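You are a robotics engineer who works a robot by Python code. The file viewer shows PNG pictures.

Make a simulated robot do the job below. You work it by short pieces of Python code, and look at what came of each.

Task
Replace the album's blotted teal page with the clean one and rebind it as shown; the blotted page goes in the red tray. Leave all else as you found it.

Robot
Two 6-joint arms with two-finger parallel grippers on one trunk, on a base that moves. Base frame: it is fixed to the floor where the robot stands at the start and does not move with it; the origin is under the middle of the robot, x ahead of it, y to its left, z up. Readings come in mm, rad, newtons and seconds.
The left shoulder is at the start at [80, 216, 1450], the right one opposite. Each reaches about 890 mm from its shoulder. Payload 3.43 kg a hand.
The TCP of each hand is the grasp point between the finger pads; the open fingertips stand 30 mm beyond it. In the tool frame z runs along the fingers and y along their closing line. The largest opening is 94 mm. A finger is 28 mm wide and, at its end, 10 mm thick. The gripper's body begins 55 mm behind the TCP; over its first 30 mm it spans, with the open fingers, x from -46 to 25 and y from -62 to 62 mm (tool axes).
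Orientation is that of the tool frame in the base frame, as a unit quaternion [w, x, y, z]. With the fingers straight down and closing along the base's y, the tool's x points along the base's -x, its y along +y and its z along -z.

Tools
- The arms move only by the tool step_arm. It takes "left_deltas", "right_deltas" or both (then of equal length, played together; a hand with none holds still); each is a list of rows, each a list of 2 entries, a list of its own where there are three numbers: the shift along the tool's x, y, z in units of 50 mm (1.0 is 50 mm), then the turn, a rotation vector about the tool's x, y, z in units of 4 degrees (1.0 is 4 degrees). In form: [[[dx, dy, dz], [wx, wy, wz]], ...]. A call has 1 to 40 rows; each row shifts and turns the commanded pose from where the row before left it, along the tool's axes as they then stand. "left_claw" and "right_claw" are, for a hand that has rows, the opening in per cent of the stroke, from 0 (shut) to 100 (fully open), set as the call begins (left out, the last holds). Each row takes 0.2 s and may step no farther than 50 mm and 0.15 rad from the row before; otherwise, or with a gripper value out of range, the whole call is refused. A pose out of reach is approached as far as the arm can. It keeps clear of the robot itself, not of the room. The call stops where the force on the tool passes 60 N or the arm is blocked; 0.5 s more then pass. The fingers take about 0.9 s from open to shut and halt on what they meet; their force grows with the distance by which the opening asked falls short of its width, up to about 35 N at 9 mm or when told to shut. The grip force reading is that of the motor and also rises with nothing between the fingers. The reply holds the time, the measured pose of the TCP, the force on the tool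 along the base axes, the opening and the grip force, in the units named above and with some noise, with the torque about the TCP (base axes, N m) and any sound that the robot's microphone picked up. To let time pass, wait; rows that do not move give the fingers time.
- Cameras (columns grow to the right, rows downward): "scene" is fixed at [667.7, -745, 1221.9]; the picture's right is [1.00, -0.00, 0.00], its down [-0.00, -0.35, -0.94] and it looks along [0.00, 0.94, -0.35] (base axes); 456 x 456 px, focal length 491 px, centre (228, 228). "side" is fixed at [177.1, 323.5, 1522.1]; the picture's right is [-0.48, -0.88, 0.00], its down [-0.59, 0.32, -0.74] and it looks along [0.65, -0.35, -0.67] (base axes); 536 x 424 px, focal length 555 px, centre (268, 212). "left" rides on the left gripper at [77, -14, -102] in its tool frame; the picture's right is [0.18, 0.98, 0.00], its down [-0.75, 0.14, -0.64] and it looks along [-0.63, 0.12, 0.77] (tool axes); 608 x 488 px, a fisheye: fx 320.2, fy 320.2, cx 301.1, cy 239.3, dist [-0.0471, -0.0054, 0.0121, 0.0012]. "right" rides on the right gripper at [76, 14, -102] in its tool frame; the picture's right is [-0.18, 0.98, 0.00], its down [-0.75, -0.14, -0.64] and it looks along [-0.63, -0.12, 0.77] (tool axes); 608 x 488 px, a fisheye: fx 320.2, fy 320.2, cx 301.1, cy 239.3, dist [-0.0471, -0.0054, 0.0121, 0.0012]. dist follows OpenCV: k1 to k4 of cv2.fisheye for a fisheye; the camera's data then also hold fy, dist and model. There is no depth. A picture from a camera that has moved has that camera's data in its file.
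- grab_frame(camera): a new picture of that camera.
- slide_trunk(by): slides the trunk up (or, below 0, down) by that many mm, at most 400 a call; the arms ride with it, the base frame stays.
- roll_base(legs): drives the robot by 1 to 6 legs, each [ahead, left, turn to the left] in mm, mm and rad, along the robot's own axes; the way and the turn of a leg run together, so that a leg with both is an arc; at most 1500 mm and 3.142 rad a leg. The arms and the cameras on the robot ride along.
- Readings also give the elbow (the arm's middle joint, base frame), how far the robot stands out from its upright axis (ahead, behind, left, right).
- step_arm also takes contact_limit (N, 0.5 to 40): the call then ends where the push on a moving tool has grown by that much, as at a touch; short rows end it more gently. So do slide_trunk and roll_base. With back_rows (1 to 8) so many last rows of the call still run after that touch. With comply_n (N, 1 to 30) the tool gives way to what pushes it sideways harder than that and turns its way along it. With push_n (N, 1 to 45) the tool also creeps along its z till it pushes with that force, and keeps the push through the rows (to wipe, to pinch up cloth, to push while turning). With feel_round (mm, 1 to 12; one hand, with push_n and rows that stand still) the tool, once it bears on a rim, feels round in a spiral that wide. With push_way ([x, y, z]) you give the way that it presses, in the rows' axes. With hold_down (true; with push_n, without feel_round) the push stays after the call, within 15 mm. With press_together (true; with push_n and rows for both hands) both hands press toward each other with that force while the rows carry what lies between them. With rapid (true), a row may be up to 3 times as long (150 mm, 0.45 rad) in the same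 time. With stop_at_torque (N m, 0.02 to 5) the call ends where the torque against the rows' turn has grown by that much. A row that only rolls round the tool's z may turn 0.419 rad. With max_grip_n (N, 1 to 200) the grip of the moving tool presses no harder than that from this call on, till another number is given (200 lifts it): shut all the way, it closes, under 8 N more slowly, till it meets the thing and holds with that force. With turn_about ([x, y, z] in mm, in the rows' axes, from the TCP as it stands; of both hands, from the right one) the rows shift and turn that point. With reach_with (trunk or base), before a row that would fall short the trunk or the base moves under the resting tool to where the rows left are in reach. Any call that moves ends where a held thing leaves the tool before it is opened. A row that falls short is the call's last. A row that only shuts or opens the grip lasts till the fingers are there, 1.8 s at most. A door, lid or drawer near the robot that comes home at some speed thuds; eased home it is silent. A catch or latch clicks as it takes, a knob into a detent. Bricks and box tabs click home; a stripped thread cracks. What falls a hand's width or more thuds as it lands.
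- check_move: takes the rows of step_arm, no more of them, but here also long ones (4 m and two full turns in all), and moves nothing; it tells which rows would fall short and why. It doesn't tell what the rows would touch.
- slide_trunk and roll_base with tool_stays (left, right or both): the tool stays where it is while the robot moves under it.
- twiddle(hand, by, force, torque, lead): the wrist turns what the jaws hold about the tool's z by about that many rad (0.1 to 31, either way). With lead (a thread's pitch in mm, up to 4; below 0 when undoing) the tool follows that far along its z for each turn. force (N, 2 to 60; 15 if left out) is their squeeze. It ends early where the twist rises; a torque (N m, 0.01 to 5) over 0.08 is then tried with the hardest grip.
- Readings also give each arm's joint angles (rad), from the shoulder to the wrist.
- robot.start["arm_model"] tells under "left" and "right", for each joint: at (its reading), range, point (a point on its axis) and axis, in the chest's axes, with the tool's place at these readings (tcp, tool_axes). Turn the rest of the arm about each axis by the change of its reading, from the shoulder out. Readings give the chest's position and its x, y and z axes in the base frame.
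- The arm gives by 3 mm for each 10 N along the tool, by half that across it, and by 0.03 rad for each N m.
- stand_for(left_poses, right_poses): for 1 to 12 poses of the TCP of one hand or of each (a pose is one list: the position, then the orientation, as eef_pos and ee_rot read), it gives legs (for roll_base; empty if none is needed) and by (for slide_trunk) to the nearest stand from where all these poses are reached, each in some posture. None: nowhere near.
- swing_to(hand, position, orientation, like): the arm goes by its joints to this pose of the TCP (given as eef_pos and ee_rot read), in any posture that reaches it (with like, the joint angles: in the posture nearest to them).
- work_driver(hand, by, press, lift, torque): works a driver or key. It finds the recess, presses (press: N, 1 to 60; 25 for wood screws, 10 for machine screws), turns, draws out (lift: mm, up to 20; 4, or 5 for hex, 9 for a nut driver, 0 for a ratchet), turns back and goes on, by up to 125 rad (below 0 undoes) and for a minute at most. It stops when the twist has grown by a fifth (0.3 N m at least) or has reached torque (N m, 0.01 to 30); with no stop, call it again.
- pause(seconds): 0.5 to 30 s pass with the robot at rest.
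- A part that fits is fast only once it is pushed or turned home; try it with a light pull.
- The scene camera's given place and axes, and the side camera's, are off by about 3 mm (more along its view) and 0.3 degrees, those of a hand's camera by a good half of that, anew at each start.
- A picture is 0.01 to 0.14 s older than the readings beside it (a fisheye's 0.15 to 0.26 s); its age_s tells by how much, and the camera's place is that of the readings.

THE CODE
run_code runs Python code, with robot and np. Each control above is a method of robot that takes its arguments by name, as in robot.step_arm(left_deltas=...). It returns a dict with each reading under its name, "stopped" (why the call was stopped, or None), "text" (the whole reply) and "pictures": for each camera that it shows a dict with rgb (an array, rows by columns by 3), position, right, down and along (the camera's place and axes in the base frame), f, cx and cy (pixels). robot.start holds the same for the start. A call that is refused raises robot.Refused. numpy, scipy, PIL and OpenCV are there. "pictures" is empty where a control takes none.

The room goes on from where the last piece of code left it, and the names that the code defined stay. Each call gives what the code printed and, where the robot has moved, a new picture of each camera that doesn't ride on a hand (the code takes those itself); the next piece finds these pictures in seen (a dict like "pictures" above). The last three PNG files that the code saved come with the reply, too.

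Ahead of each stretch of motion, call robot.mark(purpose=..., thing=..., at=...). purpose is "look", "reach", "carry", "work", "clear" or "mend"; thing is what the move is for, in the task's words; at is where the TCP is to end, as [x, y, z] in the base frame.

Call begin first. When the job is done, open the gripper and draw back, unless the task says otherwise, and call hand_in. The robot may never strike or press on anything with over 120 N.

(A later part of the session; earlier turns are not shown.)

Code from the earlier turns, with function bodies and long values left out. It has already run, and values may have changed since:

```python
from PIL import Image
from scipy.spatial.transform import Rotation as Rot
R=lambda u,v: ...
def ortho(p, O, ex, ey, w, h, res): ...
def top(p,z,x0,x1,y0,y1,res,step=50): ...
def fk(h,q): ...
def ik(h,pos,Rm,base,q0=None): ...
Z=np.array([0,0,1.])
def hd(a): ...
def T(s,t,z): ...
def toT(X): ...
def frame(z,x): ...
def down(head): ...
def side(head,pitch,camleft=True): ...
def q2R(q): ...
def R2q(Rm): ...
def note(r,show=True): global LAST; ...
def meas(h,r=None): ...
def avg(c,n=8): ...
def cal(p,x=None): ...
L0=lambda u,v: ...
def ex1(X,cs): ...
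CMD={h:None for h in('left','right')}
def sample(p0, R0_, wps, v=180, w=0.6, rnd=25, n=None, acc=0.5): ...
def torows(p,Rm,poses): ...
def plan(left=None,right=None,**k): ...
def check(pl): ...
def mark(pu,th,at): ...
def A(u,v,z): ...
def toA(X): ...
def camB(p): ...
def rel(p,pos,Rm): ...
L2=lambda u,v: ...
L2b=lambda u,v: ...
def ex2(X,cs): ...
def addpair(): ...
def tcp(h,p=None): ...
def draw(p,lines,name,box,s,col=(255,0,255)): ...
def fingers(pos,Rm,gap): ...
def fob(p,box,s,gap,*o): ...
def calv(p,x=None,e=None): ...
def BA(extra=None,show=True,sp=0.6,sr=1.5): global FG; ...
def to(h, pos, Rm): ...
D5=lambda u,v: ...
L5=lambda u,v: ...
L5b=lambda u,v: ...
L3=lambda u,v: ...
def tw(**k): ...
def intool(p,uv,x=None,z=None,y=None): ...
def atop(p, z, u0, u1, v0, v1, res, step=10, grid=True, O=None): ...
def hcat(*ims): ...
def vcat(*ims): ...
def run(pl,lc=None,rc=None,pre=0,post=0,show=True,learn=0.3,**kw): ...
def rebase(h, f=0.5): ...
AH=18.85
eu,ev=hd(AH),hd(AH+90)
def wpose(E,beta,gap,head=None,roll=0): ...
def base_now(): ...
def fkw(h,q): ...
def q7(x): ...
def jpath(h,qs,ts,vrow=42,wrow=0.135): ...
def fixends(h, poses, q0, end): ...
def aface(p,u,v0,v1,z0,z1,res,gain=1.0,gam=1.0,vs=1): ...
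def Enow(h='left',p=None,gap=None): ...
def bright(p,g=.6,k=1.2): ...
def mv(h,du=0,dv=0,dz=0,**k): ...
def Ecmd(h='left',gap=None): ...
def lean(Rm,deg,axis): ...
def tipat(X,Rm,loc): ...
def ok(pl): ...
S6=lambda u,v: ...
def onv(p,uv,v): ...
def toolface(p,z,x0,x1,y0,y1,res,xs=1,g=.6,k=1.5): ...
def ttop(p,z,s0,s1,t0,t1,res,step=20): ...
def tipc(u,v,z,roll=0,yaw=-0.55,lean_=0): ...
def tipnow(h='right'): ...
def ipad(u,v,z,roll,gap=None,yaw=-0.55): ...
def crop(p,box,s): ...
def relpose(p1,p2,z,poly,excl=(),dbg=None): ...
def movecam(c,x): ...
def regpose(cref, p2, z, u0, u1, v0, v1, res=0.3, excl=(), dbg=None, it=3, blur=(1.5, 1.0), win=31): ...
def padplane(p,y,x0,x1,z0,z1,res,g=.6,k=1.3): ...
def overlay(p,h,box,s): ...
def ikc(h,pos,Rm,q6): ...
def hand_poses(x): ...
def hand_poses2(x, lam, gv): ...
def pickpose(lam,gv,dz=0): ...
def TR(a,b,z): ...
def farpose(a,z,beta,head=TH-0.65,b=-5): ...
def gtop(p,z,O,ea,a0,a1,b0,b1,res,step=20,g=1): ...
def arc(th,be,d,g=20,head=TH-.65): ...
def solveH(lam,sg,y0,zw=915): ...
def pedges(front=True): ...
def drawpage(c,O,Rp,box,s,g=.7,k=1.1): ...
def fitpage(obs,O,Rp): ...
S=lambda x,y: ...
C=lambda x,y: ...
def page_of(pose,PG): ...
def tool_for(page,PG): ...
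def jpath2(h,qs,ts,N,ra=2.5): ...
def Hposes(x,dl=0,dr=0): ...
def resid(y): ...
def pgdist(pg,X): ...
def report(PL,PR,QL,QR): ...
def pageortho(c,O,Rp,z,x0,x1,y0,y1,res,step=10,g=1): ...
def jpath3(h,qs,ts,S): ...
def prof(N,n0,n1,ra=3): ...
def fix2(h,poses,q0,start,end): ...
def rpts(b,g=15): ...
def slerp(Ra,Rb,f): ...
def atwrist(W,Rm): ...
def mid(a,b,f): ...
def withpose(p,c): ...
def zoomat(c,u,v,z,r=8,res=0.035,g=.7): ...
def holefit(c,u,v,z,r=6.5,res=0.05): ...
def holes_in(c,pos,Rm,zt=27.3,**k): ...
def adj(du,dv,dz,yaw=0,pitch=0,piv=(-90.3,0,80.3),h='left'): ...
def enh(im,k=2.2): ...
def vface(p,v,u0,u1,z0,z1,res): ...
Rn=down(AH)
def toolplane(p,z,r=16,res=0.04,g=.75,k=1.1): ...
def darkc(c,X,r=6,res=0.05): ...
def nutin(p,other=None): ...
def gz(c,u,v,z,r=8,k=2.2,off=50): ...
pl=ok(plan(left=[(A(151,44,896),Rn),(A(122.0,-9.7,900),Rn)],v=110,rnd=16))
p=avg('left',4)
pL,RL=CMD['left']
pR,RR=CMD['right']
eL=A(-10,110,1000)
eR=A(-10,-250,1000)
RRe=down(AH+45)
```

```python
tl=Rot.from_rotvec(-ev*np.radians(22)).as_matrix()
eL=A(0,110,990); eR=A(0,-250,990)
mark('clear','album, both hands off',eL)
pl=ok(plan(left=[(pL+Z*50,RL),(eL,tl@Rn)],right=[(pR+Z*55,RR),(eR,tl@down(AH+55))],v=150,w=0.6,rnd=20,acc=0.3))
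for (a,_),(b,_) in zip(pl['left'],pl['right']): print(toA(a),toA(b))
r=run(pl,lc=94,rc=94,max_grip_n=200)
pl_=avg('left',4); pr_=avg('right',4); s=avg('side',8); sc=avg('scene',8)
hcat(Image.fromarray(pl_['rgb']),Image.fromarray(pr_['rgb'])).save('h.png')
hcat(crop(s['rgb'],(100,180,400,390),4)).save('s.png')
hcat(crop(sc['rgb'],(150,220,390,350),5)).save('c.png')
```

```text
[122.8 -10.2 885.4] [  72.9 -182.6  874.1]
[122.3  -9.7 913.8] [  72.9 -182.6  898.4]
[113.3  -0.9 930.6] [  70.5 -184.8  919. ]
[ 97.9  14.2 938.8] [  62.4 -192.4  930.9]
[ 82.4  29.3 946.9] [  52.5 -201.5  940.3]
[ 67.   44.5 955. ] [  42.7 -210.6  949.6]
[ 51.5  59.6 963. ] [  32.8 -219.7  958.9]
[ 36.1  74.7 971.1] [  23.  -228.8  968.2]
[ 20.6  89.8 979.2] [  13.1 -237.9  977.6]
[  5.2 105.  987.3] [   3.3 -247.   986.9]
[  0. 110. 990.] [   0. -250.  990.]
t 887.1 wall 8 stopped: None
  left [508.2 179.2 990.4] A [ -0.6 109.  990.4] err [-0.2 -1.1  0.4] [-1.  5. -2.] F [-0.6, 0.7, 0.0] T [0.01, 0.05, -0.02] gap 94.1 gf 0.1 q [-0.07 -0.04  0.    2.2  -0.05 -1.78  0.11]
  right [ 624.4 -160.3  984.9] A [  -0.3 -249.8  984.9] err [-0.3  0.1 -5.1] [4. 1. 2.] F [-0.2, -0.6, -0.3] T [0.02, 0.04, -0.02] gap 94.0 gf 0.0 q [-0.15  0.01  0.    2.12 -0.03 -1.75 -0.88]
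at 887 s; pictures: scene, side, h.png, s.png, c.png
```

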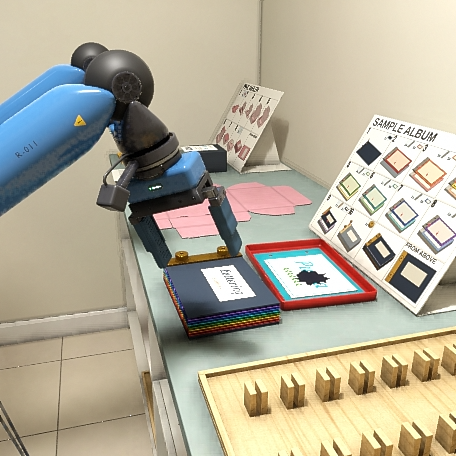

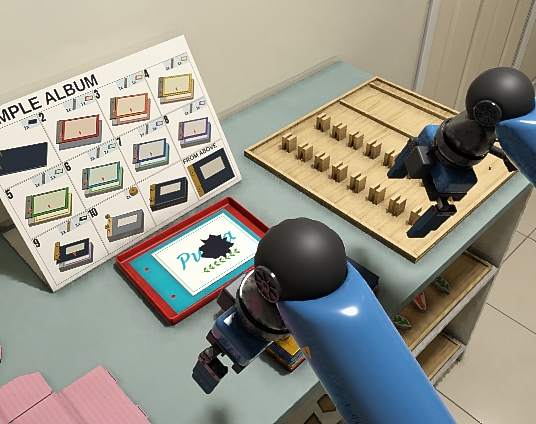

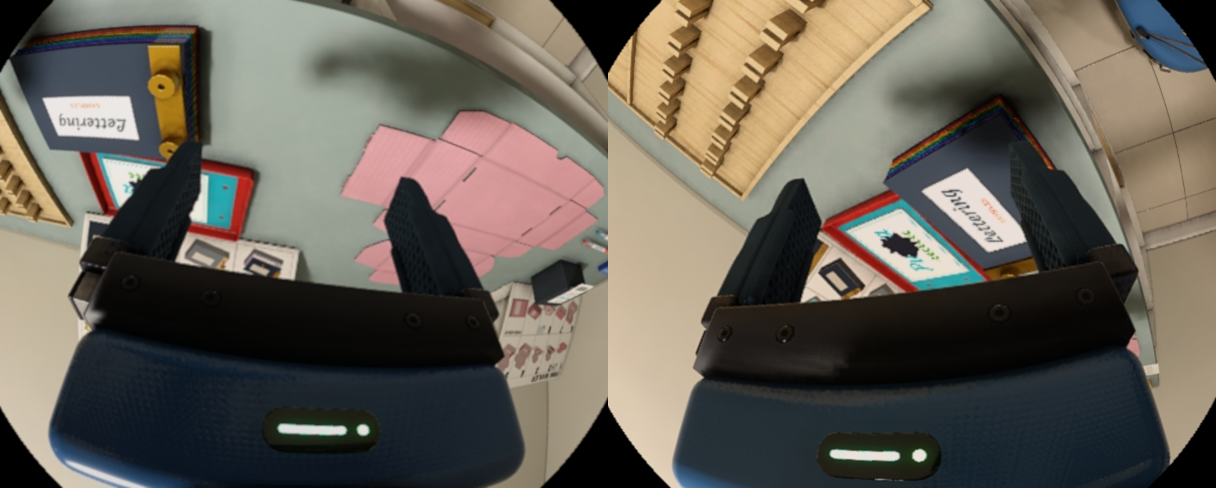

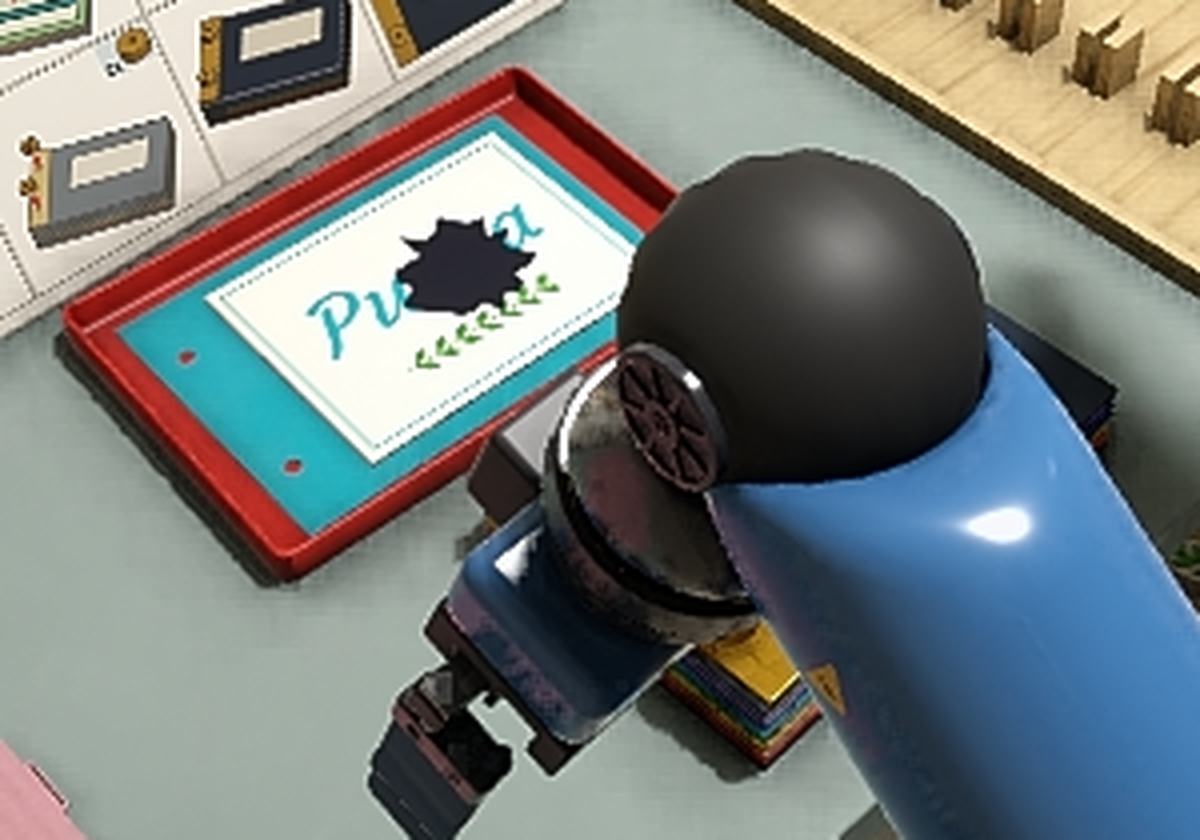

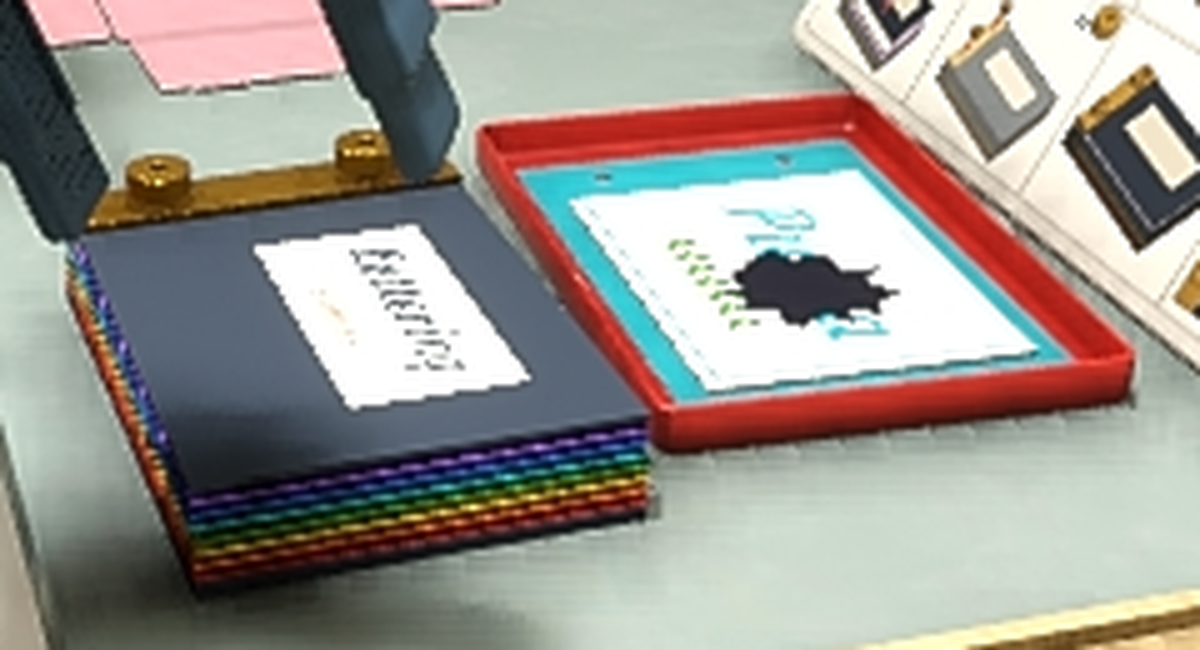

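```python
s0=robot.start['pictures']['scene']['rgb']; d0=robot.start['pictures']['side']['rgb']
hcat(crop(s0,(0,0,456,456),1.5) if False else Image.fromarray(s0).resize((684,684),Image.LANCZOS),Image.fromarray(sc['rgb']).resize((684,684),Image.LANCZOS)).save('a.png')
hcat(crop(s0,(155,235,295,345),5),crop(sc['rgb'],(155,235,295,345),5)).save('b.png')
hcat(Image.fromarray(d0),Image.fromarray(s['rgb'])).save('c.png')
```

```text
at 887 s; pictures: a.png, b.png, c.png
```

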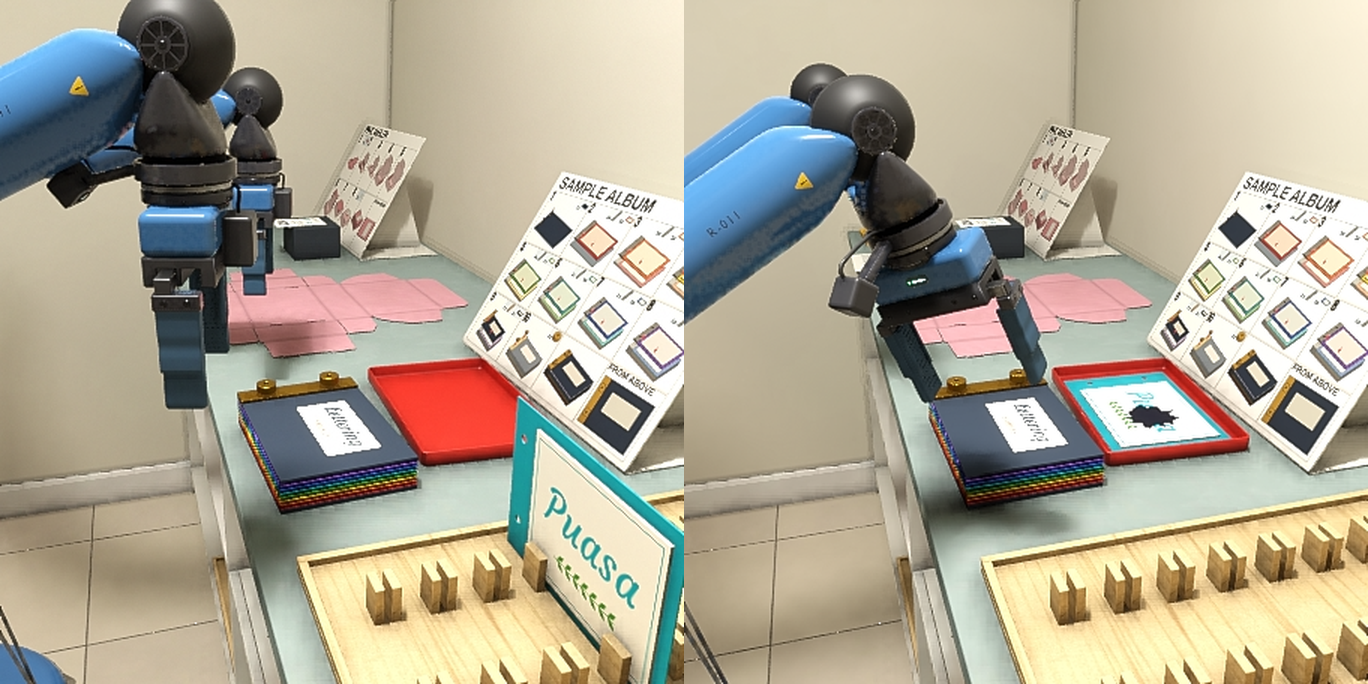

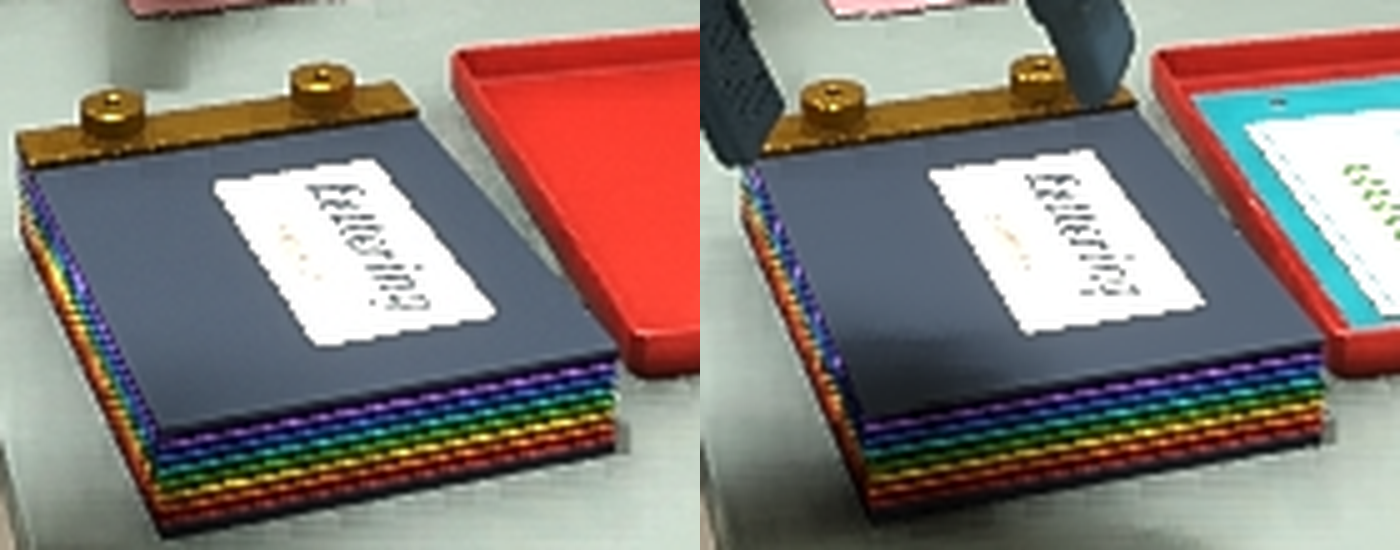

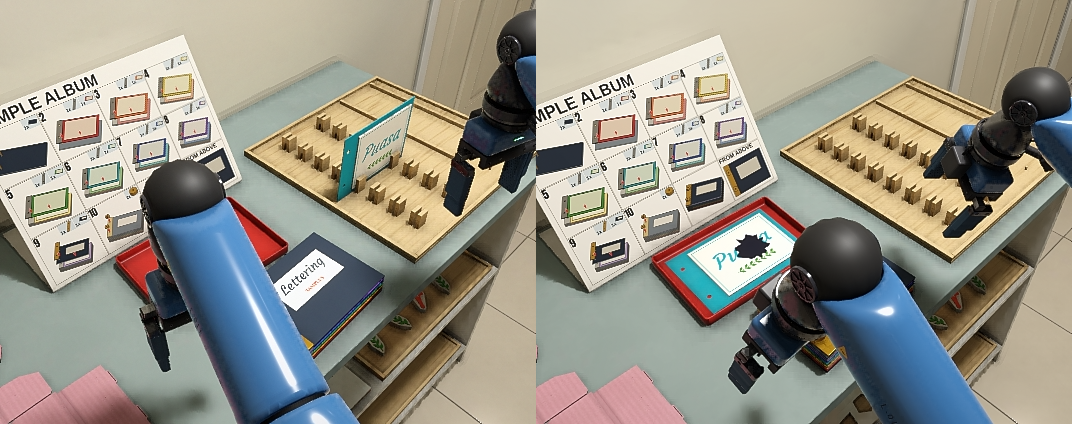

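Request:
hand_in()

```text
Handed in.
```

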